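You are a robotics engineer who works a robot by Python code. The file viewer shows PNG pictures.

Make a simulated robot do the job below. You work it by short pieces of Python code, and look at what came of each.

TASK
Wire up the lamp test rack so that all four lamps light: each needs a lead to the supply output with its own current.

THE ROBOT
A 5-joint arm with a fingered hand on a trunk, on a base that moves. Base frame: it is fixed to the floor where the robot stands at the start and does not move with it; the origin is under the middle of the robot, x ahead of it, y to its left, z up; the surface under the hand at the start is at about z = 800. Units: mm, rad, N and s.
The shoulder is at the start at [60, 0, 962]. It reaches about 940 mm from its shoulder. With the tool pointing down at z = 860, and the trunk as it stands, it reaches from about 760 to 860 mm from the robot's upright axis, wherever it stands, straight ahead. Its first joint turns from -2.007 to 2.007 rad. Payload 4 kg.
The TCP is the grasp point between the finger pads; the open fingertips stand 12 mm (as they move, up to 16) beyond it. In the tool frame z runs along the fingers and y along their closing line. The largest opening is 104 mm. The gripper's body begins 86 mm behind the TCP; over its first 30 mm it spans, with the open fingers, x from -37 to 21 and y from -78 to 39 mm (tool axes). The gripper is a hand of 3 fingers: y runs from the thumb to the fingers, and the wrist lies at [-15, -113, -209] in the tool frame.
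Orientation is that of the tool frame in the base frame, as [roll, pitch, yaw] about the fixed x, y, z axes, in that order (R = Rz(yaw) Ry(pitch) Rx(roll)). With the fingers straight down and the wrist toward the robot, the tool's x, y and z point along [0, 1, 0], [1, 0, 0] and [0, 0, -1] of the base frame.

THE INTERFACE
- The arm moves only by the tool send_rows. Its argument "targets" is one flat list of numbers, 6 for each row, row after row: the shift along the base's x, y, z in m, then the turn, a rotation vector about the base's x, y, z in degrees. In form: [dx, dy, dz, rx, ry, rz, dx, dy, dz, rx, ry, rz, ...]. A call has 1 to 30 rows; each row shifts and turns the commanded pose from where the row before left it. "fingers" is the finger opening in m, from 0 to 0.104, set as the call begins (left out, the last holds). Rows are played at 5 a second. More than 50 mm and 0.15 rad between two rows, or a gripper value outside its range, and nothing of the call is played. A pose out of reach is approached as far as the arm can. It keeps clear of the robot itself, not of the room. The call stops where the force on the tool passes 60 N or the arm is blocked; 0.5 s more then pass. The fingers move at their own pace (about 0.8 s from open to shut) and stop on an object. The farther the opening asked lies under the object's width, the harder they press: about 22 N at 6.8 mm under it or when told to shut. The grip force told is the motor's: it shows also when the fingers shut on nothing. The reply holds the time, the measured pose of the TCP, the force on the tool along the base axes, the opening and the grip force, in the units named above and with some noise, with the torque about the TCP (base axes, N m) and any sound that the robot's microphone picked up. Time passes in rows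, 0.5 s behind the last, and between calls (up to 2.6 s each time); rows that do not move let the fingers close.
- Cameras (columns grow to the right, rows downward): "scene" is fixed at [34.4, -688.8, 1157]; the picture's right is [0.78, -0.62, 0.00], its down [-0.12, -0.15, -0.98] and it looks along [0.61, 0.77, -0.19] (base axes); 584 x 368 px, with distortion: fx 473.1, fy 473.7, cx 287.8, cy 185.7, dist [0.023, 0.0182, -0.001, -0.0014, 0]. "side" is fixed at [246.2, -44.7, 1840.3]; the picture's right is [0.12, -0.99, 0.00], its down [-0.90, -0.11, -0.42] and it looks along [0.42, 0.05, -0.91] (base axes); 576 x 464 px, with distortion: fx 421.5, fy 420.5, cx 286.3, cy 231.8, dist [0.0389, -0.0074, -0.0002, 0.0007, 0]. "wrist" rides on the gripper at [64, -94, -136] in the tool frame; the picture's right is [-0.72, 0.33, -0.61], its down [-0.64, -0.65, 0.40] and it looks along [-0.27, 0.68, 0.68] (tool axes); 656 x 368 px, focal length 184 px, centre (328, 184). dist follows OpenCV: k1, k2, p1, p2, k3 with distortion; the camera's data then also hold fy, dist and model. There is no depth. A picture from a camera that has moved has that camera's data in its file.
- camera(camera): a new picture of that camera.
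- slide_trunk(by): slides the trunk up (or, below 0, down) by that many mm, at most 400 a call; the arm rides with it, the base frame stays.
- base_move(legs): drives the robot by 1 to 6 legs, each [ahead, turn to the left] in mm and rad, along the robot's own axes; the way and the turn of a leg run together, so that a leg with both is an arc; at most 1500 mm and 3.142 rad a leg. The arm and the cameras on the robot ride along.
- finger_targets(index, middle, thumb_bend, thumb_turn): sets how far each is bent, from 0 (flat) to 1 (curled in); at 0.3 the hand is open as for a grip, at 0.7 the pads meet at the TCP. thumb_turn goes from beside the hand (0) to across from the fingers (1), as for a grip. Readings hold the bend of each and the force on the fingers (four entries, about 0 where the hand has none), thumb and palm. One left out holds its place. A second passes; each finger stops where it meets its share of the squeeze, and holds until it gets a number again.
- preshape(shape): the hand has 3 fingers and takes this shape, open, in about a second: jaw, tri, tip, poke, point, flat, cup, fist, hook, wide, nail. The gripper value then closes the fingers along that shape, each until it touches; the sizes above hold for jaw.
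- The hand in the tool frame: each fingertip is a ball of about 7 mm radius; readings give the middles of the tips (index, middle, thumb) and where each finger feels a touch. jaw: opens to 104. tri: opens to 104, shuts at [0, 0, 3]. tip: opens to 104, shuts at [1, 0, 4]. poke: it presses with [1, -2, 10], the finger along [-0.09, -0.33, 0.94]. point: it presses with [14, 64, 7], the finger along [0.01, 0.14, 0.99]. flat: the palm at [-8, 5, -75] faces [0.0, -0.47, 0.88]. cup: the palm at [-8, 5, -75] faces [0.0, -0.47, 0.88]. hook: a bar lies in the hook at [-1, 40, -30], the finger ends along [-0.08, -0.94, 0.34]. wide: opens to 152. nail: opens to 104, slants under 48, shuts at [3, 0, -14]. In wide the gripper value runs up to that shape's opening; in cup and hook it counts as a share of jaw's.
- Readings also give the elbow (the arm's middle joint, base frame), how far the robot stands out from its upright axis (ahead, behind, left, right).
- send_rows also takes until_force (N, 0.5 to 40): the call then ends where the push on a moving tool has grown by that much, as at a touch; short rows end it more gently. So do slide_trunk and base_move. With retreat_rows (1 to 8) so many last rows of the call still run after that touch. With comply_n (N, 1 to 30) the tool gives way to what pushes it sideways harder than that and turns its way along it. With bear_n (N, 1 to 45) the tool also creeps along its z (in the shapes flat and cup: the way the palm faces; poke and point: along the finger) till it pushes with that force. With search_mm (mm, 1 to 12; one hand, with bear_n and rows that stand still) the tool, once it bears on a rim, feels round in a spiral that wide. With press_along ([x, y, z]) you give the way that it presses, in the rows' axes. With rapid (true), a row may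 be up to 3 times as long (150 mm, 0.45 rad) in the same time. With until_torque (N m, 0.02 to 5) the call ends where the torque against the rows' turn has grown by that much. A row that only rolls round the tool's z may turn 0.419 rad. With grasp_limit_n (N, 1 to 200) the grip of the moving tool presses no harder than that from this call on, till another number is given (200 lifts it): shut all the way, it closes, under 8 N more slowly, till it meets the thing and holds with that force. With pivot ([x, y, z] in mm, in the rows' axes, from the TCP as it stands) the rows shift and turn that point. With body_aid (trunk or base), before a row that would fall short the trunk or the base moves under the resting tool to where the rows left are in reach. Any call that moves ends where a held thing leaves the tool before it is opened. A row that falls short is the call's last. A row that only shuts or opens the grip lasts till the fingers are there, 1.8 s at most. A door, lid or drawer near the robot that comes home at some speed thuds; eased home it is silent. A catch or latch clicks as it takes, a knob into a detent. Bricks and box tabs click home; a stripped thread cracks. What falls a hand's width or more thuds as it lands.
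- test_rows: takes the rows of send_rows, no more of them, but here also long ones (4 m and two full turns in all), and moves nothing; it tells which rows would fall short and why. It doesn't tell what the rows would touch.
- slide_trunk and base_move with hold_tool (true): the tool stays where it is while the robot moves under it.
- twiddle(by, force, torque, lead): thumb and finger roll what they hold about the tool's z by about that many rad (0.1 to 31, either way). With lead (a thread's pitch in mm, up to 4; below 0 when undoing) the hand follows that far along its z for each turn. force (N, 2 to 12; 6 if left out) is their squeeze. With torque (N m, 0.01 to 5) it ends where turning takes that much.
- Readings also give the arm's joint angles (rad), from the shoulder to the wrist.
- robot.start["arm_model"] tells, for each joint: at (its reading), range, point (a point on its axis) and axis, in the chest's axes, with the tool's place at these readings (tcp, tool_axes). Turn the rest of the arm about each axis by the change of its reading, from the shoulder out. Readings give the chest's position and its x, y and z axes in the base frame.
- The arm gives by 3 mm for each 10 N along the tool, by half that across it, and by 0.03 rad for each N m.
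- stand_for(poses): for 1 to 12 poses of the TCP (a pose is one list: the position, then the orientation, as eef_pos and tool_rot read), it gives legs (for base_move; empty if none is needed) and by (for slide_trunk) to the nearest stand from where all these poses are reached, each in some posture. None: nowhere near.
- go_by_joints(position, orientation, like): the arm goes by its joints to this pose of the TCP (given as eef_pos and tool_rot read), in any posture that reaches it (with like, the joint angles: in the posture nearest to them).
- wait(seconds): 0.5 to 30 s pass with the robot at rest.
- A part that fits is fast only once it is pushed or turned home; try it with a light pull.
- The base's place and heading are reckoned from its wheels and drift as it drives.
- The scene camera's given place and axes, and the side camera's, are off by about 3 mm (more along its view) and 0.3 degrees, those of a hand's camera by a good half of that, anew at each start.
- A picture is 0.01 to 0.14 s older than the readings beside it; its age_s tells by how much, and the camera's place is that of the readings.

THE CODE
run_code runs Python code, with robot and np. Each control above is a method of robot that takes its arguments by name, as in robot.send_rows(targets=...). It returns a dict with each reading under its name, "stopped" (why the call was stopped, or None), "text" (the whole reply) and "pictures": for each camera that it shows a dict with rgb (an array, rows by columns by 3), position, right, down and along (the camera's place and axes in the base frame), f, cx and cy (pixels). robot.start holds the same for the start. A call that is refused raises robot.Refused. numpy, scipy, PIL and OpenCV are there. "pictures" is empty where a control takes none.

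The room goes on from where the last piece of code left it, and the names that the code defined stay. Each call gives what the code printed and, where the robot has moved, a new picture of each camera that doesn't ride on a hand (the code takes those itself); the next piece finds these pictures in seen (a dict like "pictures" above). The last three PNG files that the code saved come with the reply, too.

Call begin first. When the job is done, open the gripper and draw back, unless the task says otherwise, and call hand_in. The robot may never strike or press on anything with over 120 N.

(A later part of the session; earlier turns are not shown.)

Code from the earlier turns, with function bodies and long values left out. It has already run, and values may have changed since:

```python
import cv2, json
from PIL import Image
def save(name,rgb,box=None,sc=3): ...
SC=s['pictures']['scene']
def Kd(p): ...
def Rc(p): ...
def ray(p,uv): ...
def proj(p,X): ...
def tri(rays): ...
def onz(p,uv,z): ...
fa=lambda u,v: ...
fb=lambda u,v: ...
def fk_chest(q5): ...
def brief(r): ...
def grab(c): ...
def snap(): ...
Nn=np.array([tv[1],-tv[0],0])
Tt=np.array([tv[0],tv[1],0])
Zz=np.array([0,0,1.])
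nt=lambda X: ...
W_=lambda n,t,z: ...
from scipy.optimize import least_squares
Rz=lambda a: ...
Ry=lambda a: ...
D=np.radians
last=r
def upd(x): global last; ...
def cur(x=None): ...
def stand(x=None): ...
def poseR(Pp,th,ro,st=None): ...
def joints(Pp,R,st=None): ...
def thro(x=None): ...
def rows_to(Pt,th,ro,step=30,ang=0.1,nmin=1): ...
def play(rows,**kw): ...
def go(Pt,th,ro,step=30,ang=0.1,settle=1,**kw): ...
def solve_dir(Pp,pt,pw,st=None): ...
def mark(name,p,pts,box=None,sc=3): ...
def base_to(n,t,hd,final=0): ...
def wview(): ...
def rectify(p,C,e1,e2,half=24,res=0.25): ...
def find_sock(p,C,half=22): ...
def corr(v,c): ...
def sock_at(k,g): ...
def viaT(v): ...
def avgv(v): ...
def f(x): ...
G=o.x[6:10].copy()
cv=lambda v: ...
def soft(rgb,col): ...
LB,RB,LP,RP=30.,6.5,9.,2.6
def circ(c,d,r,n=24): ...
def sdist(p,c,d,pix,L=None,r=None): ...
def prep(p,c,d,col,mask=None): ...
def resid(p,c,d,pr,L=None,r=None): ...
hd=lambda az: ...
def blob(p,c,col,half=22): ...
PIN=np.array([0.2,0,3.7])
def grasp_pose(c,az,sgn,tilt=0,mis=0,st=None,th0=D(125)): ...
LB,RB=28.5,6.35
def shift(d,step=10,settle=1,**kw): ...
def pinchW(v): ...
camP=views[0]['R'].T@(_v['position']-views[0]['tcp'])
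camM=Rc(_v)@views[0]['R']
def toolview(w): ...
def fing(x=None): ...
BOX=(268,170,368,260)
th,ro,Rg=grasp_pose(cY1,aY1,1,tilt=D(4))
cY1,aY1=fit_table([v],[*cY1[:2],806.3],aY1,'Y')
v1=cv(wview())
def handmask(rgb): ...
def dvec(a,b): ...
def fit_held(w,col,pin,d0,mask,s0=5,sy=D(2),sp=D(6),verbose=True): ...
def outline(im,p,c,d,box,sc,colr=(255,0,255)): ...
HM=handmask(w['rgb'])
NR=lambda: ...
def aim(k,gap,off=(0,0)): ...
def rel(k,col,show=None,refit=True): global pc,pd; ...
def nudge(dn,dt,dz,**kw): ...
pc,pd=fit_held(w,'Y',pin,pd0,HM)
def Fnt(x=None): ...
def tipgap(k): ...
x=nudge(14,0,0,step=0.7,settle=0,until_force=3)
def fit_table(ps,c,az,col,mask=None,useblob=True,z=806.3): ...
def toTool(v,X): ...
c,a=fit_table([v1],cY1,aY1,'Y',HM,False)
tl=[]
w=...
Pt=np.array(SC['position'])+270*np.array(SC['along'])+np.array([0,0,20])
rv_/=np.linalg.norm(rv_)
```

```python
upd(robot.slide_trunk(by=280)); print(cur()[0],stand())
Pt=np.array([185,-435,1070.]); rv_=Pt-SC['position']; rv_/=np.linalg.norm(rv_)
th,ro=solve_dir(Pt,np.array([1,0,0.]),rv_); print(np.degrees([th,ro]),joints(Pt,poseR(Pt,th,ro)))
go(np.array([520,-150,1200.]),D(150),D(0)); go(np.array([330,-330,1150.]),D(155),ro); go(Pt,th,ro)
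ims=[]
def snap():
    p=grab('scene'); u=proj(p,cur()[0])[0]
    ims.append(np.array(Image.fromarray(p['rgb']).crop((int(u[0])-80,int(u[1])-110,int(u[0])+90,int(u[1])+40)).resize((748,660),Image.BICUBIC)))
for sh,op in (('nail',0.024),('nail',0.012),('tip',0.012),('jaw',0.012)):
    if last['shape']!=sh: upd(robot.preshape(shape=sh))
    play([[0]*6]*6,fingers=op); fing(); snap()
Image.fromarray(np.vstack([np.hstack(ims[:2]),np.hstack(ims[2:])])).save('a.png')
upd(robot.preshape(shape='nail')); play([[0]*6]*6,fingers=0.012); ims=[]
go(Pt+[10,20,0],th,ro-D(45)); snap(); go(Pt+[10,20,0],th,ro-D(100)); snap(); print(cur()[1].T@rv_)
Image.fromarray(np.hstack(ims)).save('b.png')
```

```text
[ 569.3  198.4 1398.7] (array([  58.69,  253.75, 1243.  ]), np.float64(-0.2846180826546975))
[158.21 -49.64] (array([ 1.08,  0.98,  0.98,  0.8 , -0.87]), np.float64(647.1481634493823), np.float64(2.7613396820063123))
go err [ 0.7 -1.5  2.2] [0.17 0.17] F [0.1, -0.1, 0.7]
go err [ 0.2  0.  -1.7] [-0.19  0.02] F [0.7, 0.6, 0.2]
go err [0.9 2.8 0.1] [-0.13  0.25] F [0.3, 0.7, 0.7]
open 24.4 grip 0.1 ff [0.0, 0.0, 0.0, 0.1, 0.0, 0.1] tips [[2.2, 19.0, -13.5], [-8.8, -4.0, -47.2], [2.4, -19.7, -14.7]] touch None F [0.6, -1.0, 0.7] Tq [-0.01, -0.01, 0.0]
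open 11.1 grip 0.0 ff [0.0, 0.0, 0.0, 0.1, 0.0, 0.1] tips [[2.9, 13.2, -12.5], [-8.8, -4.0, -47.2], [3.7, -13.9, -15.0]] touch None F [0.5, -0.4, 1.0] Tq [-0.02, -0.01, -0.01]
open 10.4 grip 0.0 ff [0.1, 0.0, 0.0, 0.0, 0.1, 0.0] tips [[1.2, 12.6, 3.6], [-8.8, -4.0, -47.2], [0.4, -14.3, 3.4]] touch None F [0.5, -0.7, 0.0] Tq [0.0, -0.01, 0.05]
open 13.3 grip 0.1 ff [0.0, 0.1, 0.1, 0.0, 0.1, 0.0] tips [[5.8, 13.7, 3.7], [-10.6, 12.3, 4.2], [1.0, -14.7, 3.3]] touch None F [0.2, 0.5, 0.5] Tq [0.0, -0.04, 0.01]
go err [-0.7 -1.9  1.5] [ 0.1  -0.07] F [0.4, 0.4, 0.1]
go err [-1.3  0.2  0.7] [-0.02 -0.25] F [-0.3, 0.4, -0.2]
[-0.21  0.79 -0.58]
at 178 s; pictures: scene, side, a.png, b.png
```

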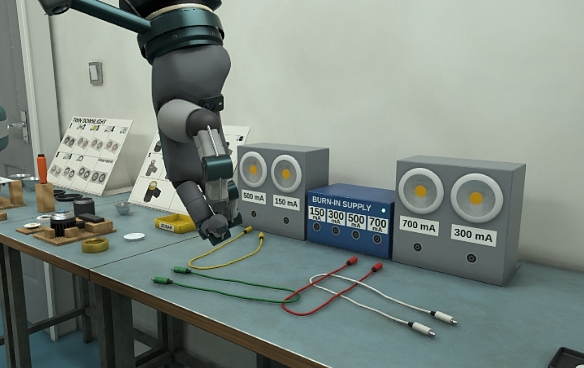

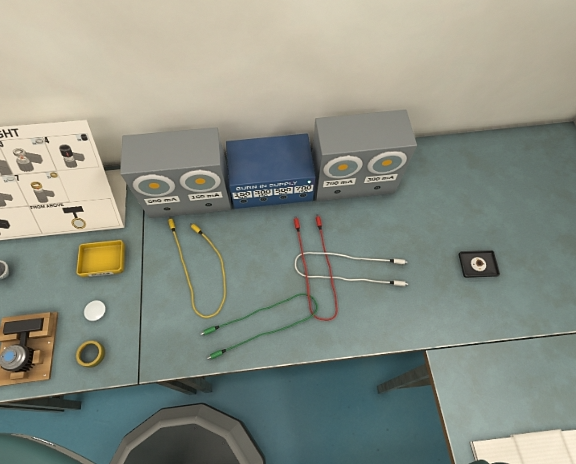

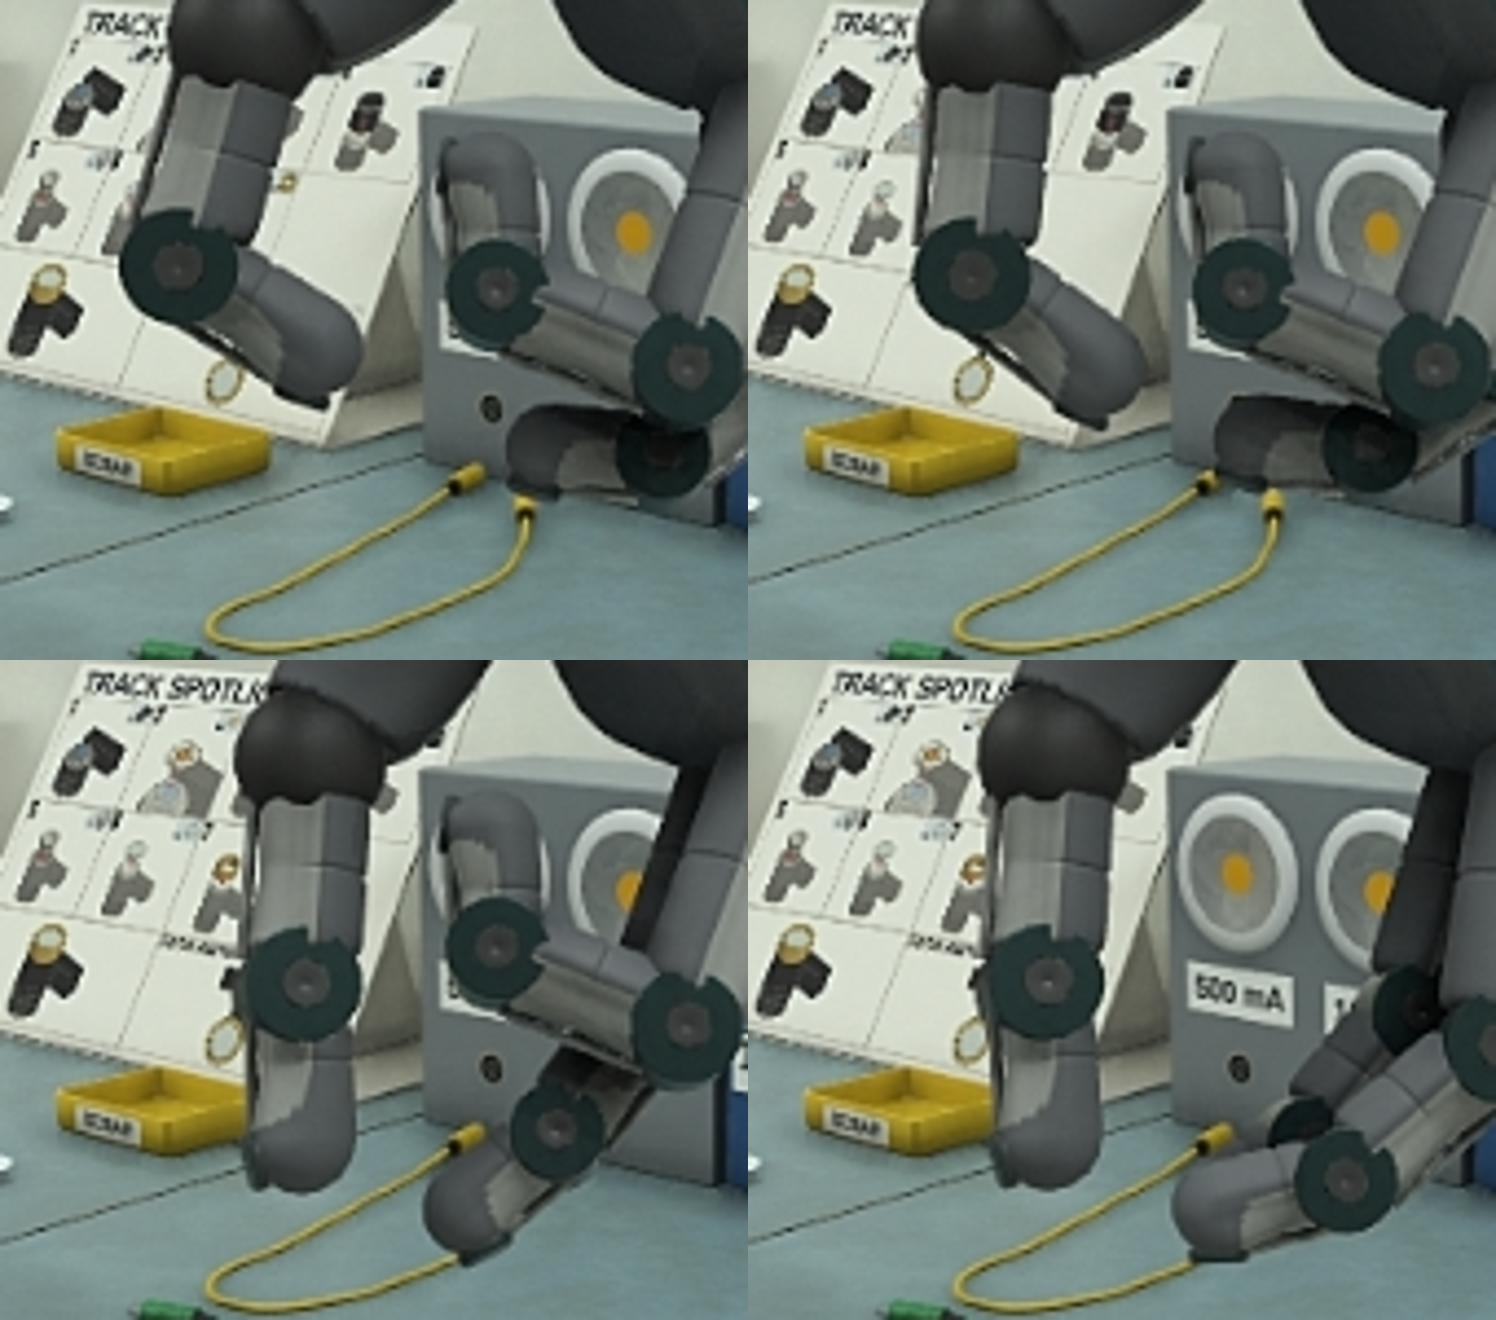

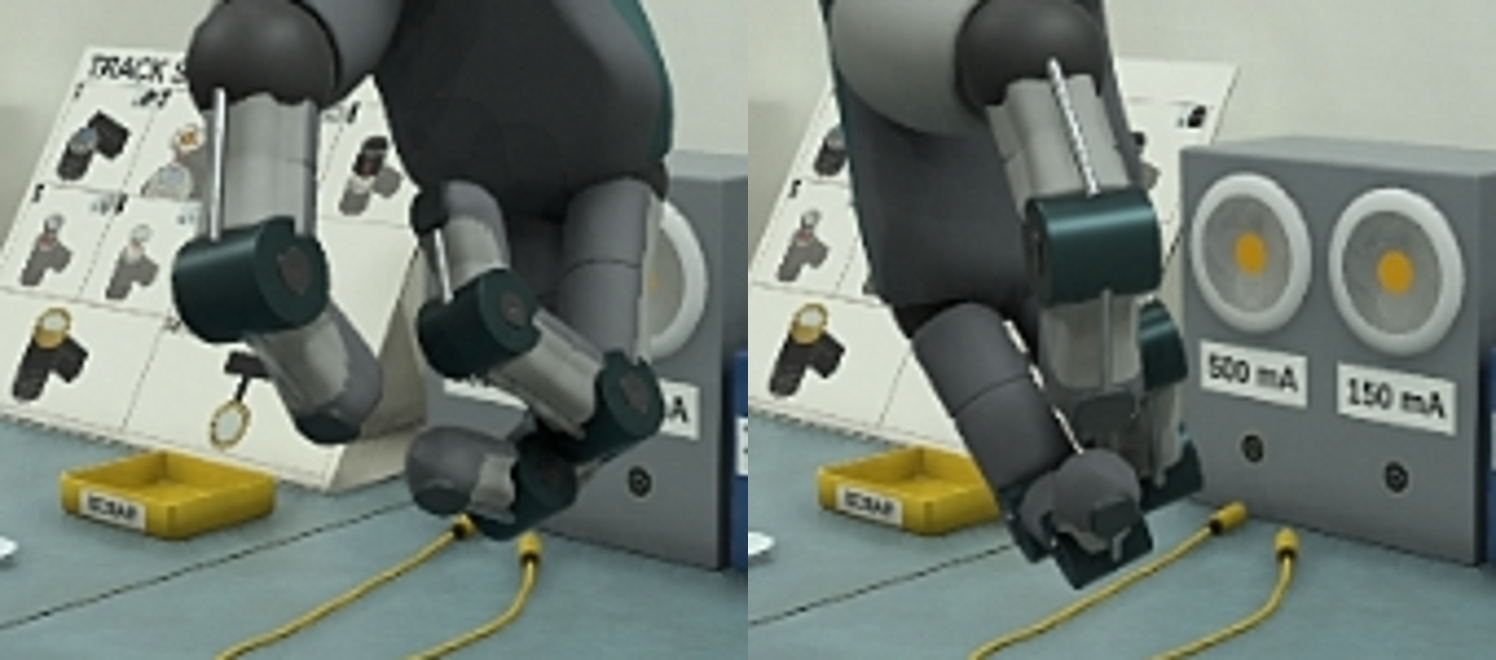

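```python
go(np.array([330,-330,1200.]),D(155),D(-40)); go(np.array([520,-100,1300.]),D(150),D(30)); go(W_(600,60,1300),D(140),D(60))
upd(robot.slide_trunk(by=-250)); upd(robot.preshape(shape='tip')); play([[0]*6]*3,fingers=0.028)
go(W_(660,30,900),D(130),D(60),settle=2)
v=cv(wview()); 
def topview(v,c,half=150,res=0.3,name='a.png',z=803):
    im,g=rectify(v,W_(c[0],c[1],z),-Tt,-Nn,half,res); im=im.copy()
    for n in range(int(np.ceil((c[0]-half)/50))*50,int(c[0]+half),50):
        y=int((c[0]-n+half)/res); cv2.line(im,(0,y),(12,y),(255,0,255),1); cv2.putText(im,str(n),(14,y+4),0,0.45,(255,0,255))
    for t in range(int(np.ceil((c[1]-half)/50))*50,int(c[1]+half),50):
        x=int((c[1]-t+half)/res); cv2.line(im,(x,0),(x,12),(255,0,255),1); cv2.putText(im,str(t),(x-12,26),0,0.45,(255,0,255))
    if name: Image.fromarray(im).save(name)
    return im
topview(v,(650,80)); save('b.png',v['rgb'],None,2)
```

```text
go err [ 0.7  0.6 -2.4] [0.04 0.18] F [0.3, 1.5, 0.7]
go err [ 1.1  0.3 -0.4] [ 0.   -0.32] F [-0.4, -0.7, 1.1]
go err [ 0.61 -0.41 -0.8 ] [-0.03  0.22] F [-0.7, 0.4, -0.6]
go err [-0.23  0.08  0.5 ] [ 0.29 -0.01] F [-0.1, -0.5, 0.5]
at 199 s; pictures: scene, side, a.png, b.png
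```

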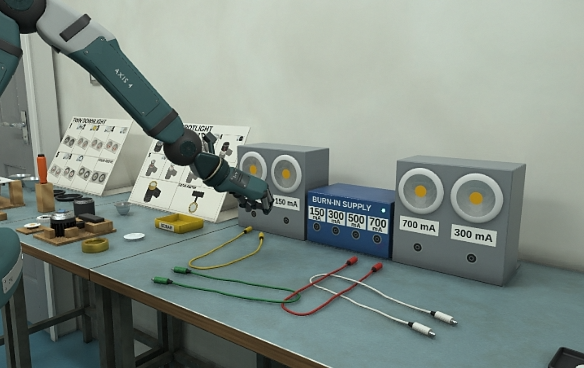

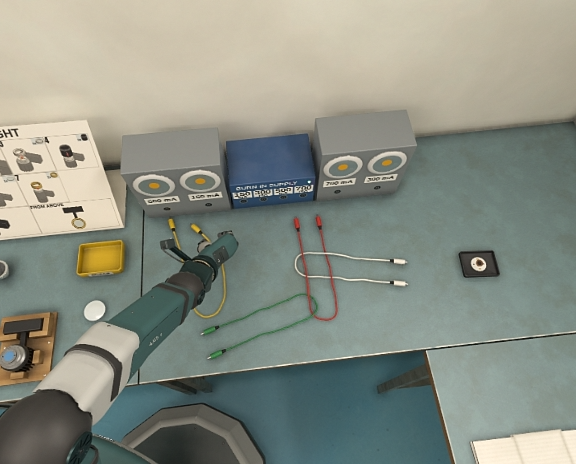

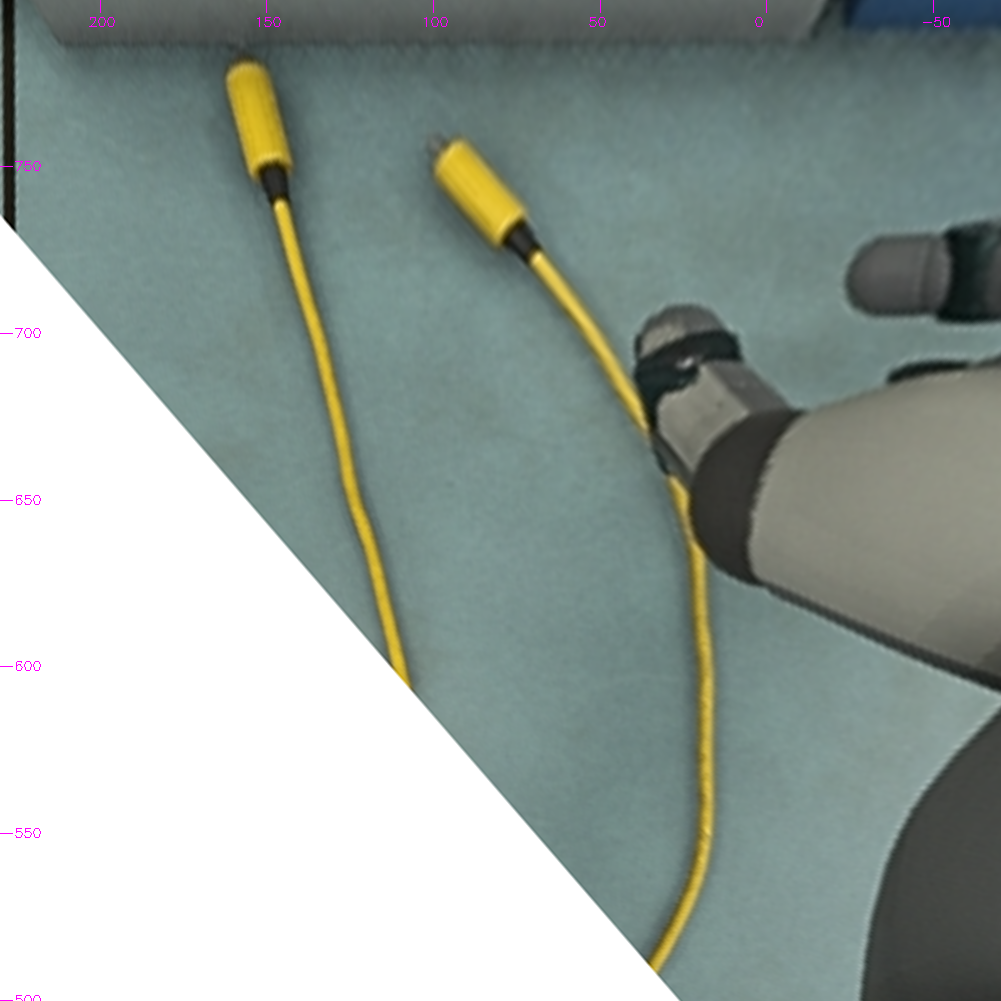

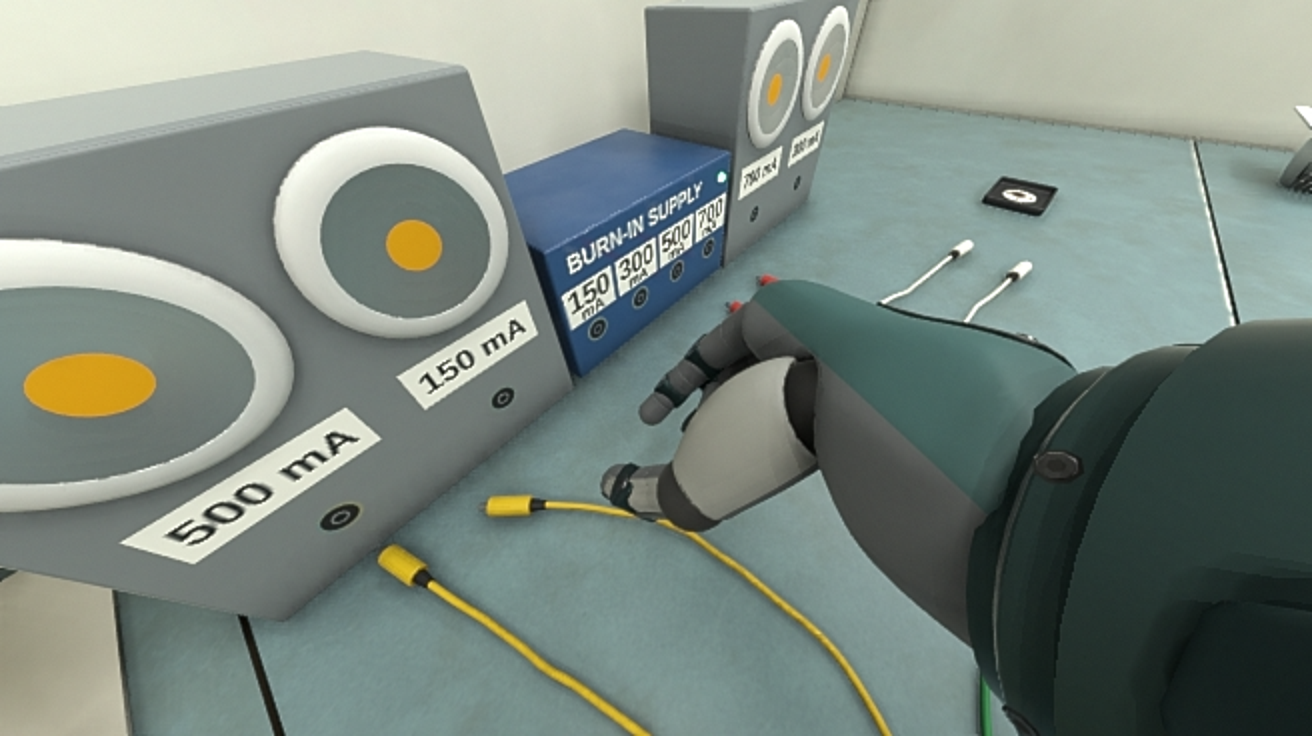

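```python
def pinchW(v): return v['position']+Rc(v).T@(camM@(PIN-camP))
PIN=np.array([0.2,0.8,3.5])
def approach(c,az,col,sgn=1,tilt=D(1),back=5,mis=0,hover=9,th0=D(125),z=806.3,refit=True):
    global th,ro,Rg
    th,ro,Rg=grasp_pose(c,az,sgn,tilt,mis,th0=th0)
    Pg=c-back*hd(az)-Rg@PIN
    if np.linalg.norm(cur()[0]-Pg)>45: go(Pg+[0,0,35],th,ro)
    go(Pg+[0,0,hover],th,ro,step=10,settle=2)
    v=cv(wview())
    if refit: c,az=fit_table([v],c,az,col,handmask(v['rgb']) if col!='W' else None,False,z)
    d=c-back*hd(az)-pinchW(v); print('centre by',d); shift([d[0],d[1],0])
    x=shift([0,0,d[2]-4],step=1.5,settle=0,until_force=2.5); fing(); print('pinch z',(cur()[0]+cur()[1]@PIN)[2])
    return c,az
c,az=fit_table([v],W_(738,87,806),D(38),'Y')
c,az=approach(c,az,'Y')
x=play([[0]*6]*10,bear_n=2,press_along=[0,0,-1],fingers=0.0,grasp_limit_n=5); fing(); print(cur()[0]+cur()[1]@PIN)
v1=cv(wview()); HM=handmask(v1['rgb']); c,az=fit_table([v1],c,az,'Y',HM,False); print('tool',toTool(v1,c),camM.T@Rc(v1)@hd(az))
x=shift([0,0,8],step=4); fing()
v2=cv(wview())
Image.fromarray(np.hstack([mark(None,u,[pinchW(u)],BOX,7) for u in (v1,v2)])).save('a.png')
```

```text
Y n,t,z [739.86  86.28 806.3 ] az 40.3 rms 0.097
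th,ro [135.15  43.41] plug in tool [ 0.87 -0.    0.48] phi 29.0 (array([-0.23,  0.65,  1.83, -0.12,  0.76]), np.float64(483.78812174148305))
go err [ 0.99  0.14 -1.38] [0.01 0.19] F [-0.5, 0.4, -0.8]
go err [0.09 0.74 1.42] [0.01 0.19] F [0.0, 0.2, -0.3]
Y n,t,z [739.31  85.48 806.3 ] az 41.4 rms 0.109
centre by [ -0.18  -1.4  -10.15]
STOP stopped in row 8: the force on the tool changed by as much as was asked; the commanded pose now lies on the row's line, as far along as the tool got
open 26.9 grip 0.1 ff [1.5, 0.1, 0.0, 0.0, 0.0, 0.1] tips [[0.0, 20.3, 3.6], [-9.4, -3.3, -46.7], [0.3, -22.0, 3.7]] touch [[-4.8, 21.7, 10.7], None, None] F [-1.0, 0.6, 1.9] Tq [-0.01, -0.06, -0.01]
pinch z 808.8198835591093
open 9.6 grip 3.2 ff [4.9, 0.0, 0.0, 0.1, 4.3, 0.0] tips [[0.9, 9.6, 4.2], [-9.3, -4.2, -54.5], [0.8, -13.1, 4.0]] touch [[-1.1, 7.1, 6.8], None, [-1.1, -7.9, 4.8]] F [-0.2, 0.1, 3.6] Tq [0.04, 0.04, -0.01]
[694.52 251.66 809.23]
Y n,t,z [738.82  85.99 806.3 ] az 42.9 rms 0.108
tool [4.28 1.61 8.84] [ 0.87 -0.06  0.49]
open 7.3 grip 2.8 ff [2.5, 0.0, 0.1, 0.0, 2.4, 0.1] tips [[0.9, 9.6, 4.2], [-8.4, -3.5, -53.0], [0.5, -13.6, 2.9]] touch [[0.5, 5.1, 4.8], None, [-1.4, -6.9, 4.6]] F [-0.3, 0.2, 0.3] Tq [0.01, -0.03, -0.01]
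at 209 s; pictures: scene, side, a.png
```

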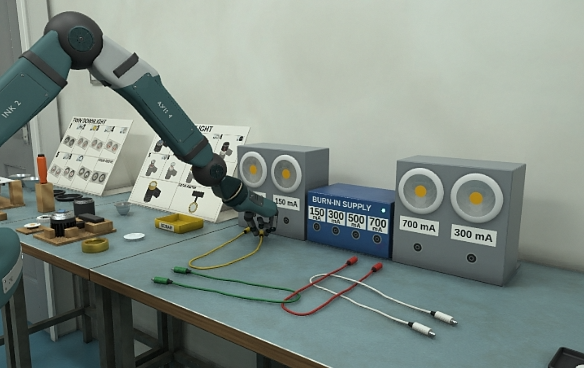

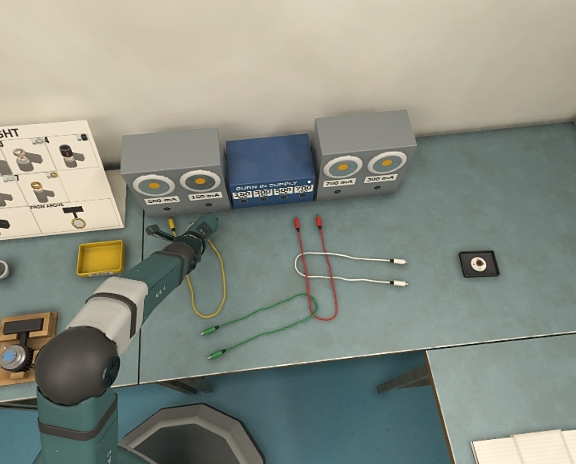

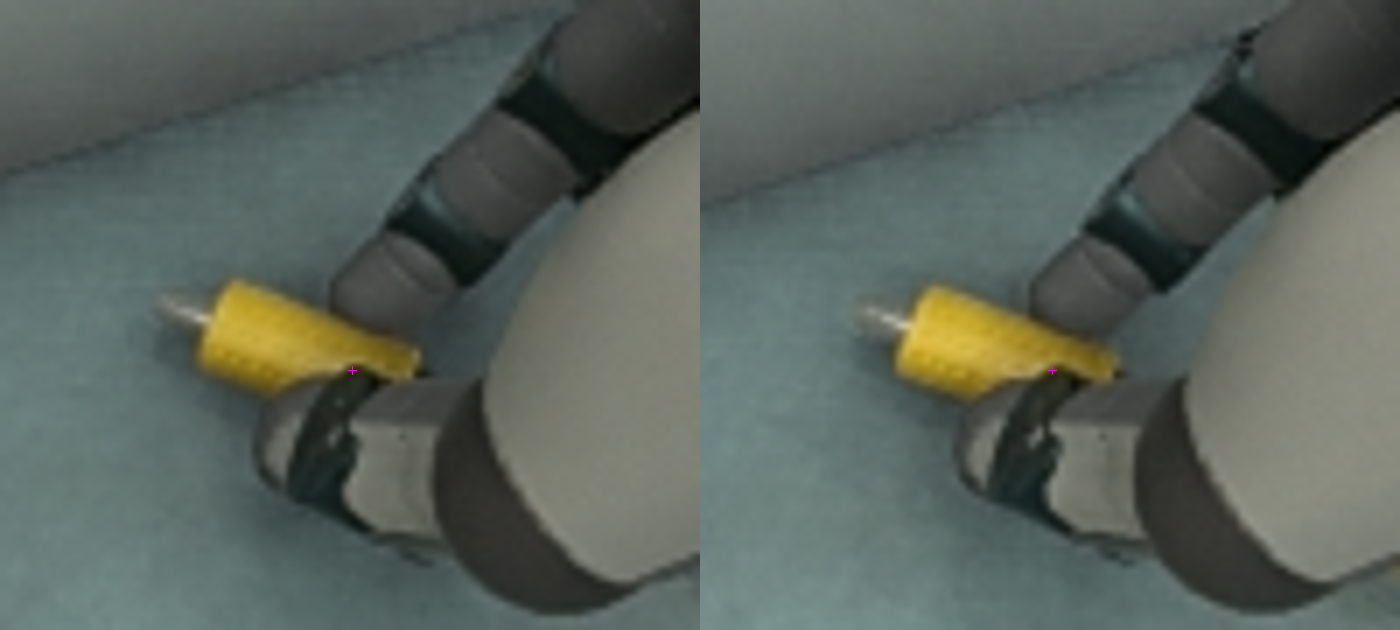

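```python
pd0=camM.T@Rc(v1)@hd(az); pc0=toTool(v1,c); pin=pc0-pd0*((pc0-PIN)@pd0); print(pin,pd0)
pc,pd=fit_held(wview(),'Y',pin,pd0,HM)
shift([0,0,8],step=4)
Pp,th,ro,R=aim('L150',12,(35,-21)); go(Pp,th,ro,step=6,ang=0.04,settle=2); fing()
def meanF(sec=0.6):
    x=robot.wait(seconds=sec); upd(x); return Fnt(x)
F0=meanF(1); print(F0,tipgap('L150'))
pc,pd=fit_held(wview(),'Y',pin,pd0,HM)
x=nudge(15,0,0,step=0.6,settle=0,until_force=1.2); fing(); print(meanF()-F0,tipgap('L150'))
w=wview(); mark('a.png',w,[],BOX,8)
if last['opening']>2: pc,pd=fit_held(w,'Y',pin,pd0,HM)
```

```text
[-1.04  1.96  5.87] [ 0.87 -0.06  0.49]
held c [3.85 0.75 8.98] phi,yaw [28.03 -2.44] tip [24.35 -0.24 19.89] ahead of pinch 5.8 rms 0.104
STOP stopped in row 4: the held thing left the tool; the commanded pose is now the measured one
go err [ 0.39  2.48 -0.88] [-0.22 -0.49] F [1.3, 0.2, -0.1]
open 0.0 grip 3.2 ff [0.0, 0.0, 0.1, 0.0, 0.1, 0.0] tips [[0.7, 4.2, 3.9], [-8.0, -3.3, -47.2], [0.4, -8.1, 2.8]] touch None F [1.3, 0.2, -0.1] Tq [-0.03, 0.01, 0.0]
[ 0.1  -0.02  0.5 ] [ 10.94 -37.6   21.65]
held c [ 0.11 -3.76 16.26] phi,yaw [60.79 -6.75] tip [11.38 -6.49 36.41] ahead of pinch 10.2 rms 0.108
open 0.0 grip 4.7 ff [0.0, 0.0, 0.0, 0.0, 0.1, 0.0] tips [[1.4, 2.8, 4.1], [-8.3, -1.7, -56.3], [0.4, -8.1, 2.8]] touch None F [0.6, 0.3, 0.3] Tq [0.03, 0.0, 0.01]
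[-0.29 -0.34 -0.9 ] [ -1.08 -53.27  34.81]
at 224 s; pictures: scene, side, a.png
```

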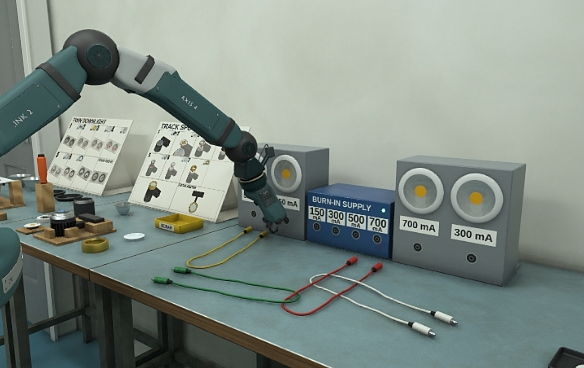

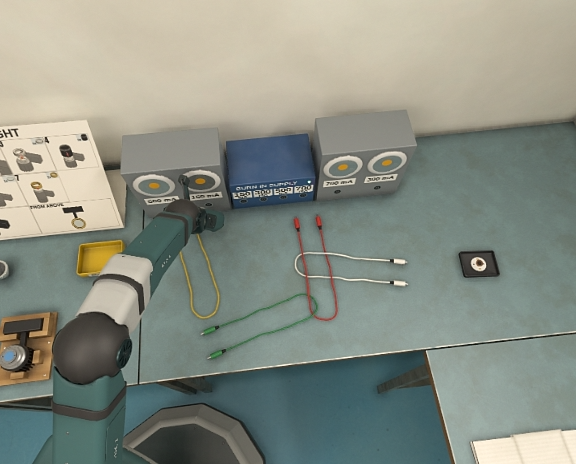

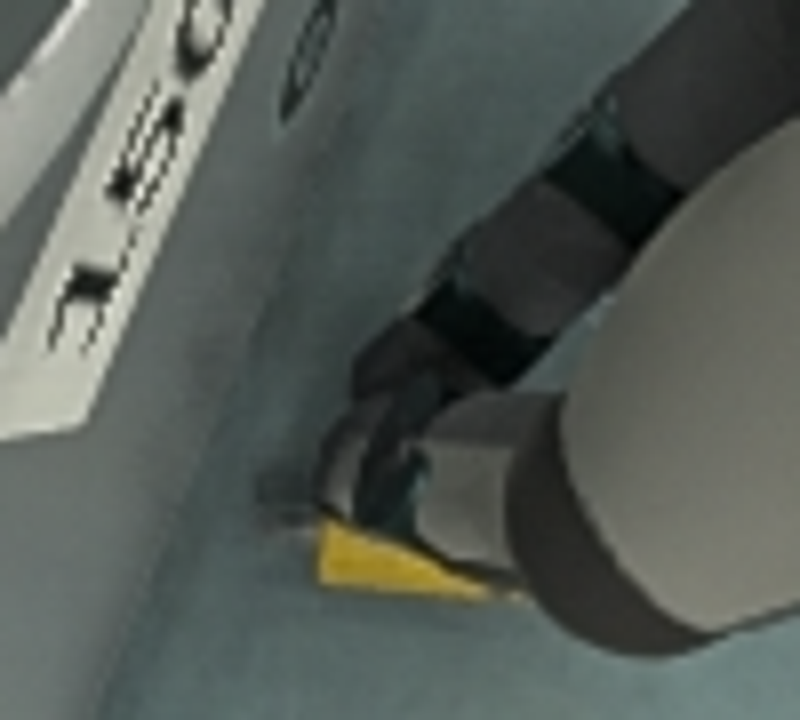

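```python
class Lost(Exception): pass
def play(rows,**kw):
    for i in range(0,len(rows),30):
        x=upd(robot.send_rows(targets=[float(v) for row in rows[i:i+30] for v in row],**kw))
        if x['stopped']:
            print('STOP',x['stopped'][:90])
            if 'left the tool' in x['stopped'] or not any(k in kw for k in ('until_force','bear_n','search_mm')): raise Lost(x['stopped'])
            break
    return x
nudge(-60,0,50,step=20)
go(W_(660,-200,900),D(132),D(55))
upd(robot.preshape(shape='nail')); play([[0]*6]*4,fingers=0.028,grasp_limit_n=200)
go(W_(680,-290,870),D(135),D(50),settle=2)
v=cv(wview()); topview(v,(700,-230),100,0.25)
c,az=fit_table([v],W_(721,-248,806),D(2),'R')
PIN=np.array([2.8,0.8,-14])
for m in (10,15,20): grasp_pose(c,az,1,D(-3),D(m))
```

```text
go err [2.16 0.95 1.8 ] [0.3  0.18] F [0.6, 0.3, -0.1]
go err [-2.97 -0.29 -0.2 ] [-0.13  0.08] F [0.3, -0.8, -0.4]
R n,t,z [ 721.12 -247.44  806.3 ] az 2.5 rms 0.073
th,ro [127.92  47.92] plug in tool [0.79 0.17 0.58] phi 36.4 (array([ 0.19,  0.99,  1.29, -0.05,  0.84]), np.float64(599.5195245417126))
th,ro [131.59  40.85] plug in tool [0.84 0.26 0.49] phi 30.1 (array([0.19, 1.  , 1.23, 0.07, 0.72]), np.float64(610.6046978042102))
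th,ro [134.31  34.19] plug in tool [0.85 0.34 0.39] phi 24.8 (array([0.19, 1.01, 1.17, 0.17, 0.6 ]), np.float64(620.225553736002))
at 234 s; pictures: scene, side, a.png
```

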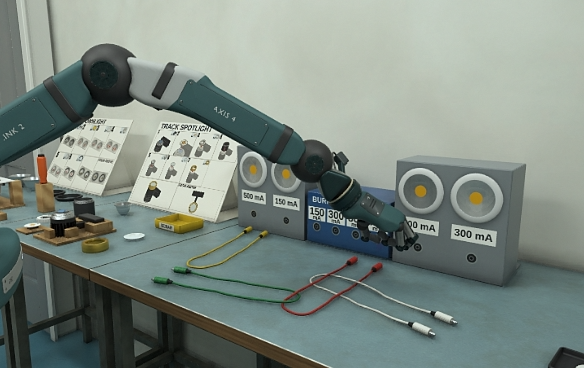

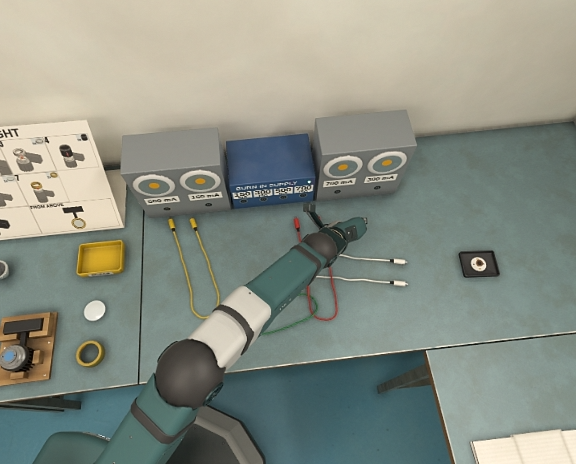

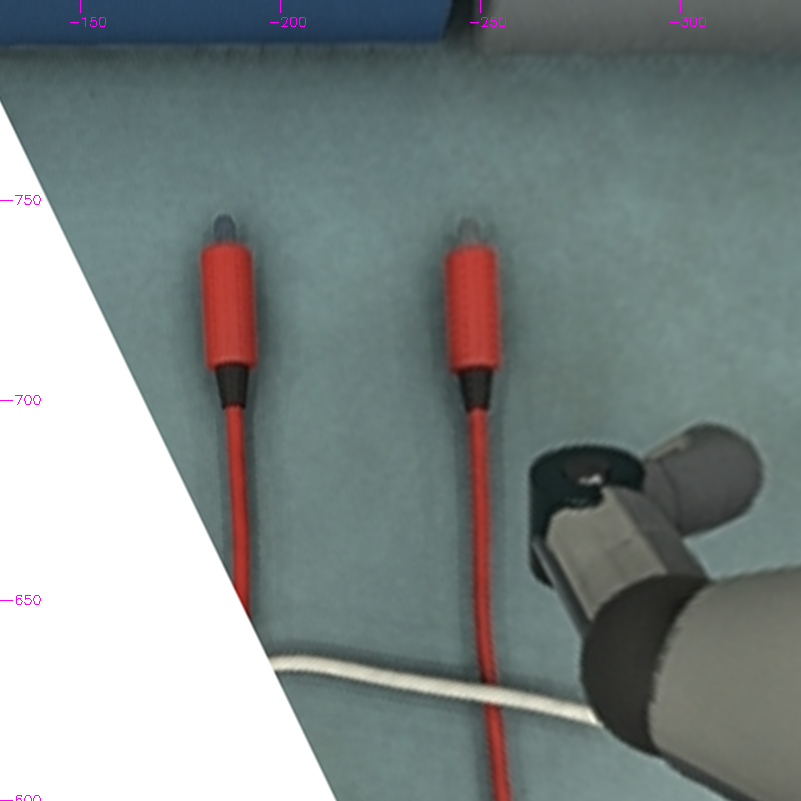

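```python
c,az=approach(c,az,'R',1,D(-3),back=3,mis=D(15))
v0=cv(wview())
x=play([[0]*6]*4,bear_n=3,press_along=[0,0,-1]); fing()
x=play([[0]*6]*10,bear_n=3,press_along=[0,0,-1],fingers=0.0,grasp_limit_n=5); fing(); print(cur()[0]+cur()[1]@PIN)
v1=cv(wview()); HM=handmask(v1['rgb']); c,az=fit_table([v1],c,az,'R',HM,False); print('tool',toTool(v1,c),camM.T@Rc(v1)@hd(az))
BOX=(278,170,378,260)
Image.fromarray(np.hstack([mark(None,u,[pinchW(u)],BOX,7) for u in (v0,v1)])).save('a.png')
```

```text
th,ro [131.59  40.85] plug in tool [0.84 0.26 0.49] phi 30.1 (array([0.19, 1.  , 1.23, 0.07, 0.72]), np.float64(610.6046978042102))
go err [2.2 1.1 1. ] [-0.09 -0.06] F [0.0, 0.5, -0.2]
go err [ 0.6 -0.6 -0.4] [-0.15 -0.06] F [0.1, -0.4, -0.7]
R n,t,z [ 721.63 -248.28  806.3 ] az 2.7 rms 0.038
centre by [ 0.96  0.05 -8.02]
STOP stopped in row 6: the force on the tool changed by as much as was asked; the commanded pos
open 27.9 grip 0.0 ff [0.1, 0.0, 0.1, 0.0, 1.2, 0.0] tips [[1.8, 21.4, -14.3], [-9.1, -4.0, -47.3], [2.3, -22.4, -15.3]] touch [None, None, [-2.3, -24.0, -7.0]] F [-0.8, -0.4, 1.4] Tq [0.0, 0.04, 0.0]
pinch z 810.6962960613378
open 28.2 grip 0.2 ff [0.1, 0.0, 0.1, 0.1, 3.5, 0.0] tips [[1.8, 21.4, -14.3], [-9.1, -4.0, -47.3], [3.4, -22.0, -14.5]] touch [None, None, [-1.5, -24.1, -8.1]] F [-0.5, 0.0, 4.1] Tq [0.05, 0.05, 0.01]
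open 8.1 grip 4.9 ff [5.0, 0.1, 0.1, 0.0, 6.4, 0.0] tips [[4.6, 7.9, -12.8], [-9.3, -2.6, -57.0], [2.7, -17.0, -16.7]] touch [[5.1, 2.1, -11.4], None, [0.6, -12.0, -12.9]] F [0.1, 0.2, 3.8] Tq [-0.01, 0.09, -0.03]
[756.97 -75.24 808.71]
R n,t,z [ 721.52 -244.92  806.3 ] az 10.8 rms 0.047
tool [  6.19  -2.23 -10.62] [0.86 0.12 0.49]
at 243 s; pictures: scene, side, a.png
```

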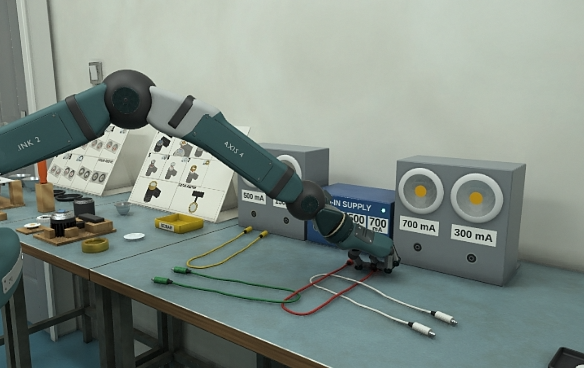

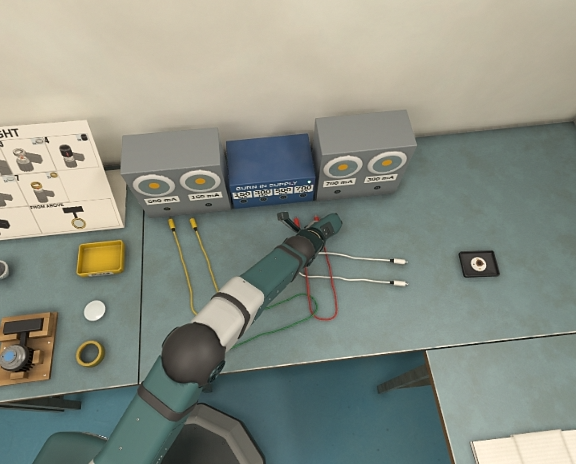

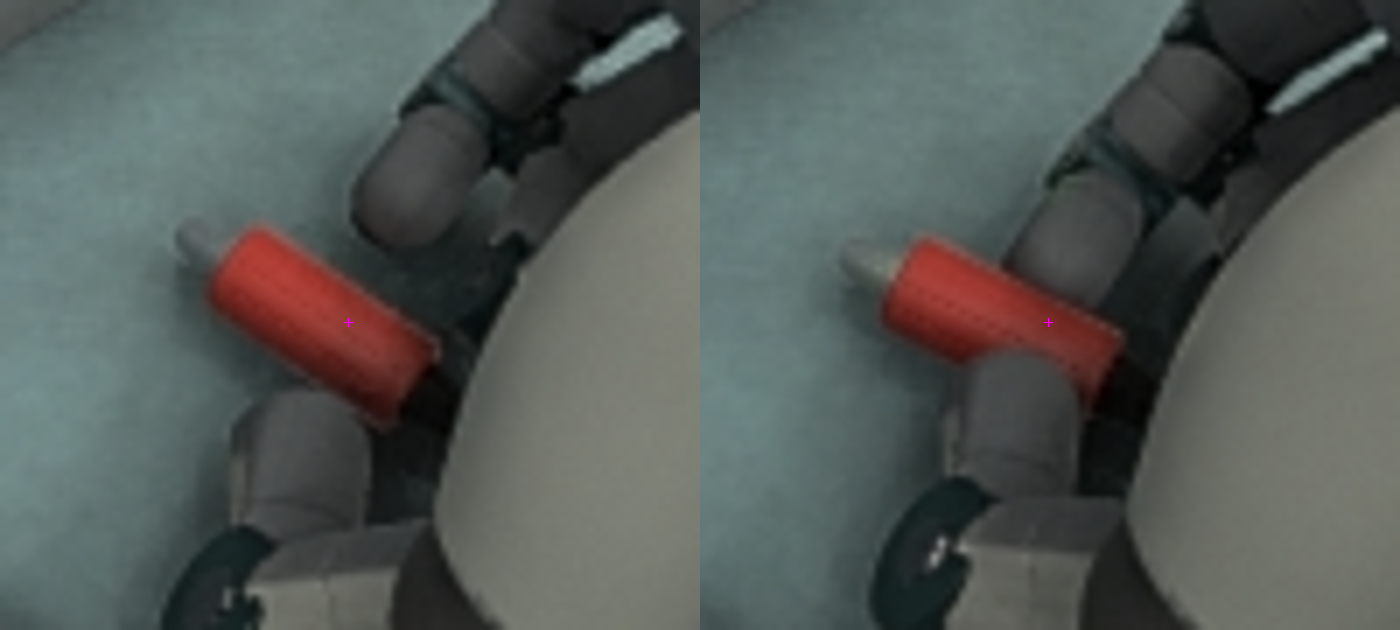

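```python
vs=[v1]
try:
    x=shift([0,0,7],step=3.5); fing(); vs.append(cv(wview()))
    for gl in (10,20):
        x=play([[0]*6]*10,fingers=0.0,grasp_limit_n=gl); fing(); vs.append(cv(wview()))
        if x['opening']<1: break
except Lost as e: pass
Image.fromarray(np.hstack([mark(None,u,[pinchW(u)],(285,185,355,255),5.4) for u in vs])).save('a.png')
```

```text
open 8.9 grip 2.6 ff [2.4, 0.0, 0.1, 0.0, 2.3, 0.1] tips [[4.6, 7.9, -12.8], [-8.5, -2.7, -54.7], [2.6, -16.9, -15.5]] touch [[2.4, 0.9, -11.9], None, [1.0, -10.8, -13.8]] F [0.0, 0.7, -0.2] Tq [0.01, 0.03, -0.01]
open 5.0 grip 4.2 ff [5.7, 0.0, 0.0, 0.0, 5.7, 0.0] tips [[3.9, 6.7, -12.1], [-9.0, -3.1, -56.2], [3.5, -17.1, -15.5]] touch [[3.7, 2.2, -11.0], None, [1.8, -10.2, -11.1]] F [0.9, 0.1, -0.3] Tq [-0.03, 0.0, 0.01]
open 3.5 grip 8.8 ff [11.5, 0.1, 0.0, 0.1, 11.0, 0.0] tips [[4.1, 8.0, -11.8], [-8.9, -2.2, -57.5], [3.6, -13.3, -14.9]] touch [[5.5, 2.8, -8.9], None, [3.4, -8.7, -9.7]] F [-0.2, 0.3, 0.2] Tq [-0.02, 0.01, 0.0]
at 248 s; pictures: scene, side, a.png
```

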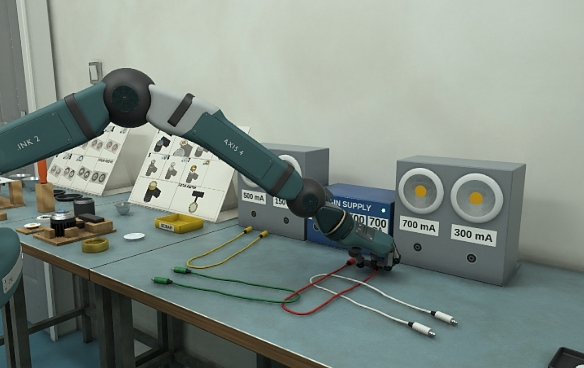

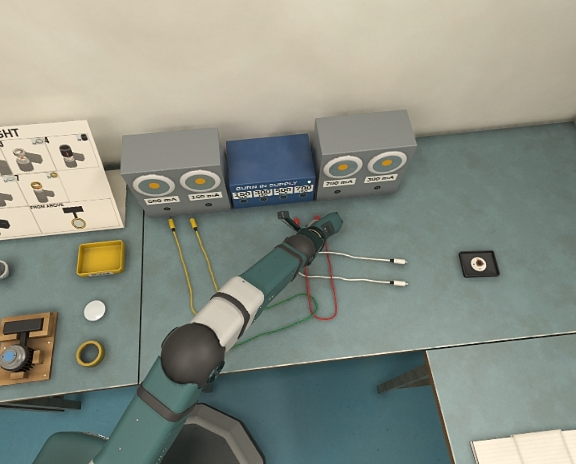

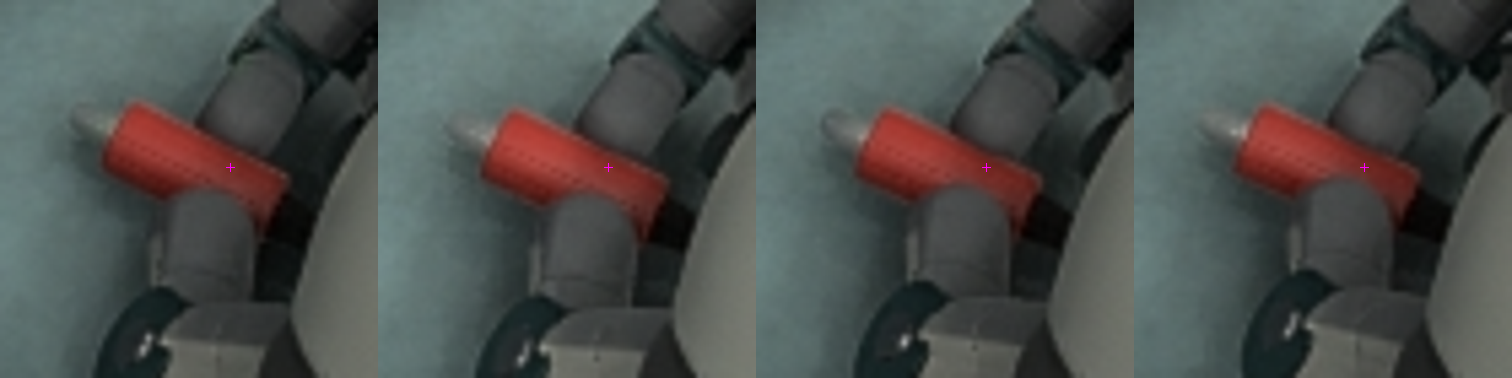

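```python
pd0=camM.T@Rc(v1)@hd(az); pc0=toTool(v1,c); pin=pc0-pd0*((pc0-PIN)@pd0); print(pin,pd0)
x=shift([0,0,8],step=4); fing()
w=wview(); HM=handmask(w['rgb']); pin=np.array([3.2,-1.2,-10.8]); pc,pd=fit_held(w,'R',pin,pd0,HM,sy=D(5),sp=D(4))
Image.fromarray(outline(mark(None,w,[],BOX,9),toolview(w),pc,pd,BOX,9)).save('a.png')
for k in ('L700','S700'):
    Pp,th,ro,R=aim(k,-10); print(k,nt(Pp),np.degrees([th,ro]),'tilt',np.degrees(np.arcsin(-R[2,1])),'cam',nt(Pp+R@camP),joints(Pp,R))
print(nt(stand()[0]))
```

```text
[  2.53  -2.73 -12.7 ] [0.86 0.12 0.49]
open 3.5 grip 9.1 ff [11.5, 0.0, 0.0, 0.0, 10.9, 0.0] tips [[4.1, 8.0, -11.8], [-8.9, -2.2, -57.5], [3.6, -13.3, -14.9]] touch [[5.4, 3.7, -9.2], None, [2.7, -8.6, -9.5]] F [-0.1, -0.5, -0.8] Tq [-0.05, -0.04, 0.0]
held c [ 5.79 -1.22 -9.33] phi,yaw [31.08  3.88] tip [25.66  0.35  2.64] ahead of pinch 3.0 rms 0.043
L700 [ 775.26 -305.99  832.75] [142.5   58.01] tilt 12.704557454028668 cam [ 753.9  -250.81  997.98] (array([0.21, 1.42, 0.21, 0.85, 1.01]), np.float64(713.1043741904643), np.float64(2.4871762844917145))
S700 [ 774.85 -210.28  832.89] [145.57  64.33] tilt 17.50121274296257 cam [ 753.55 -169.14 1002.17] (array([0.12, 1.08, 0.85, 0.6 , 1.12]), np.float64(662.7518337737331), np.float64(2.5406164171018393))
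[115.51 233.15 994.5 ]
at 249 s; pictures: scene, side, a.png
```

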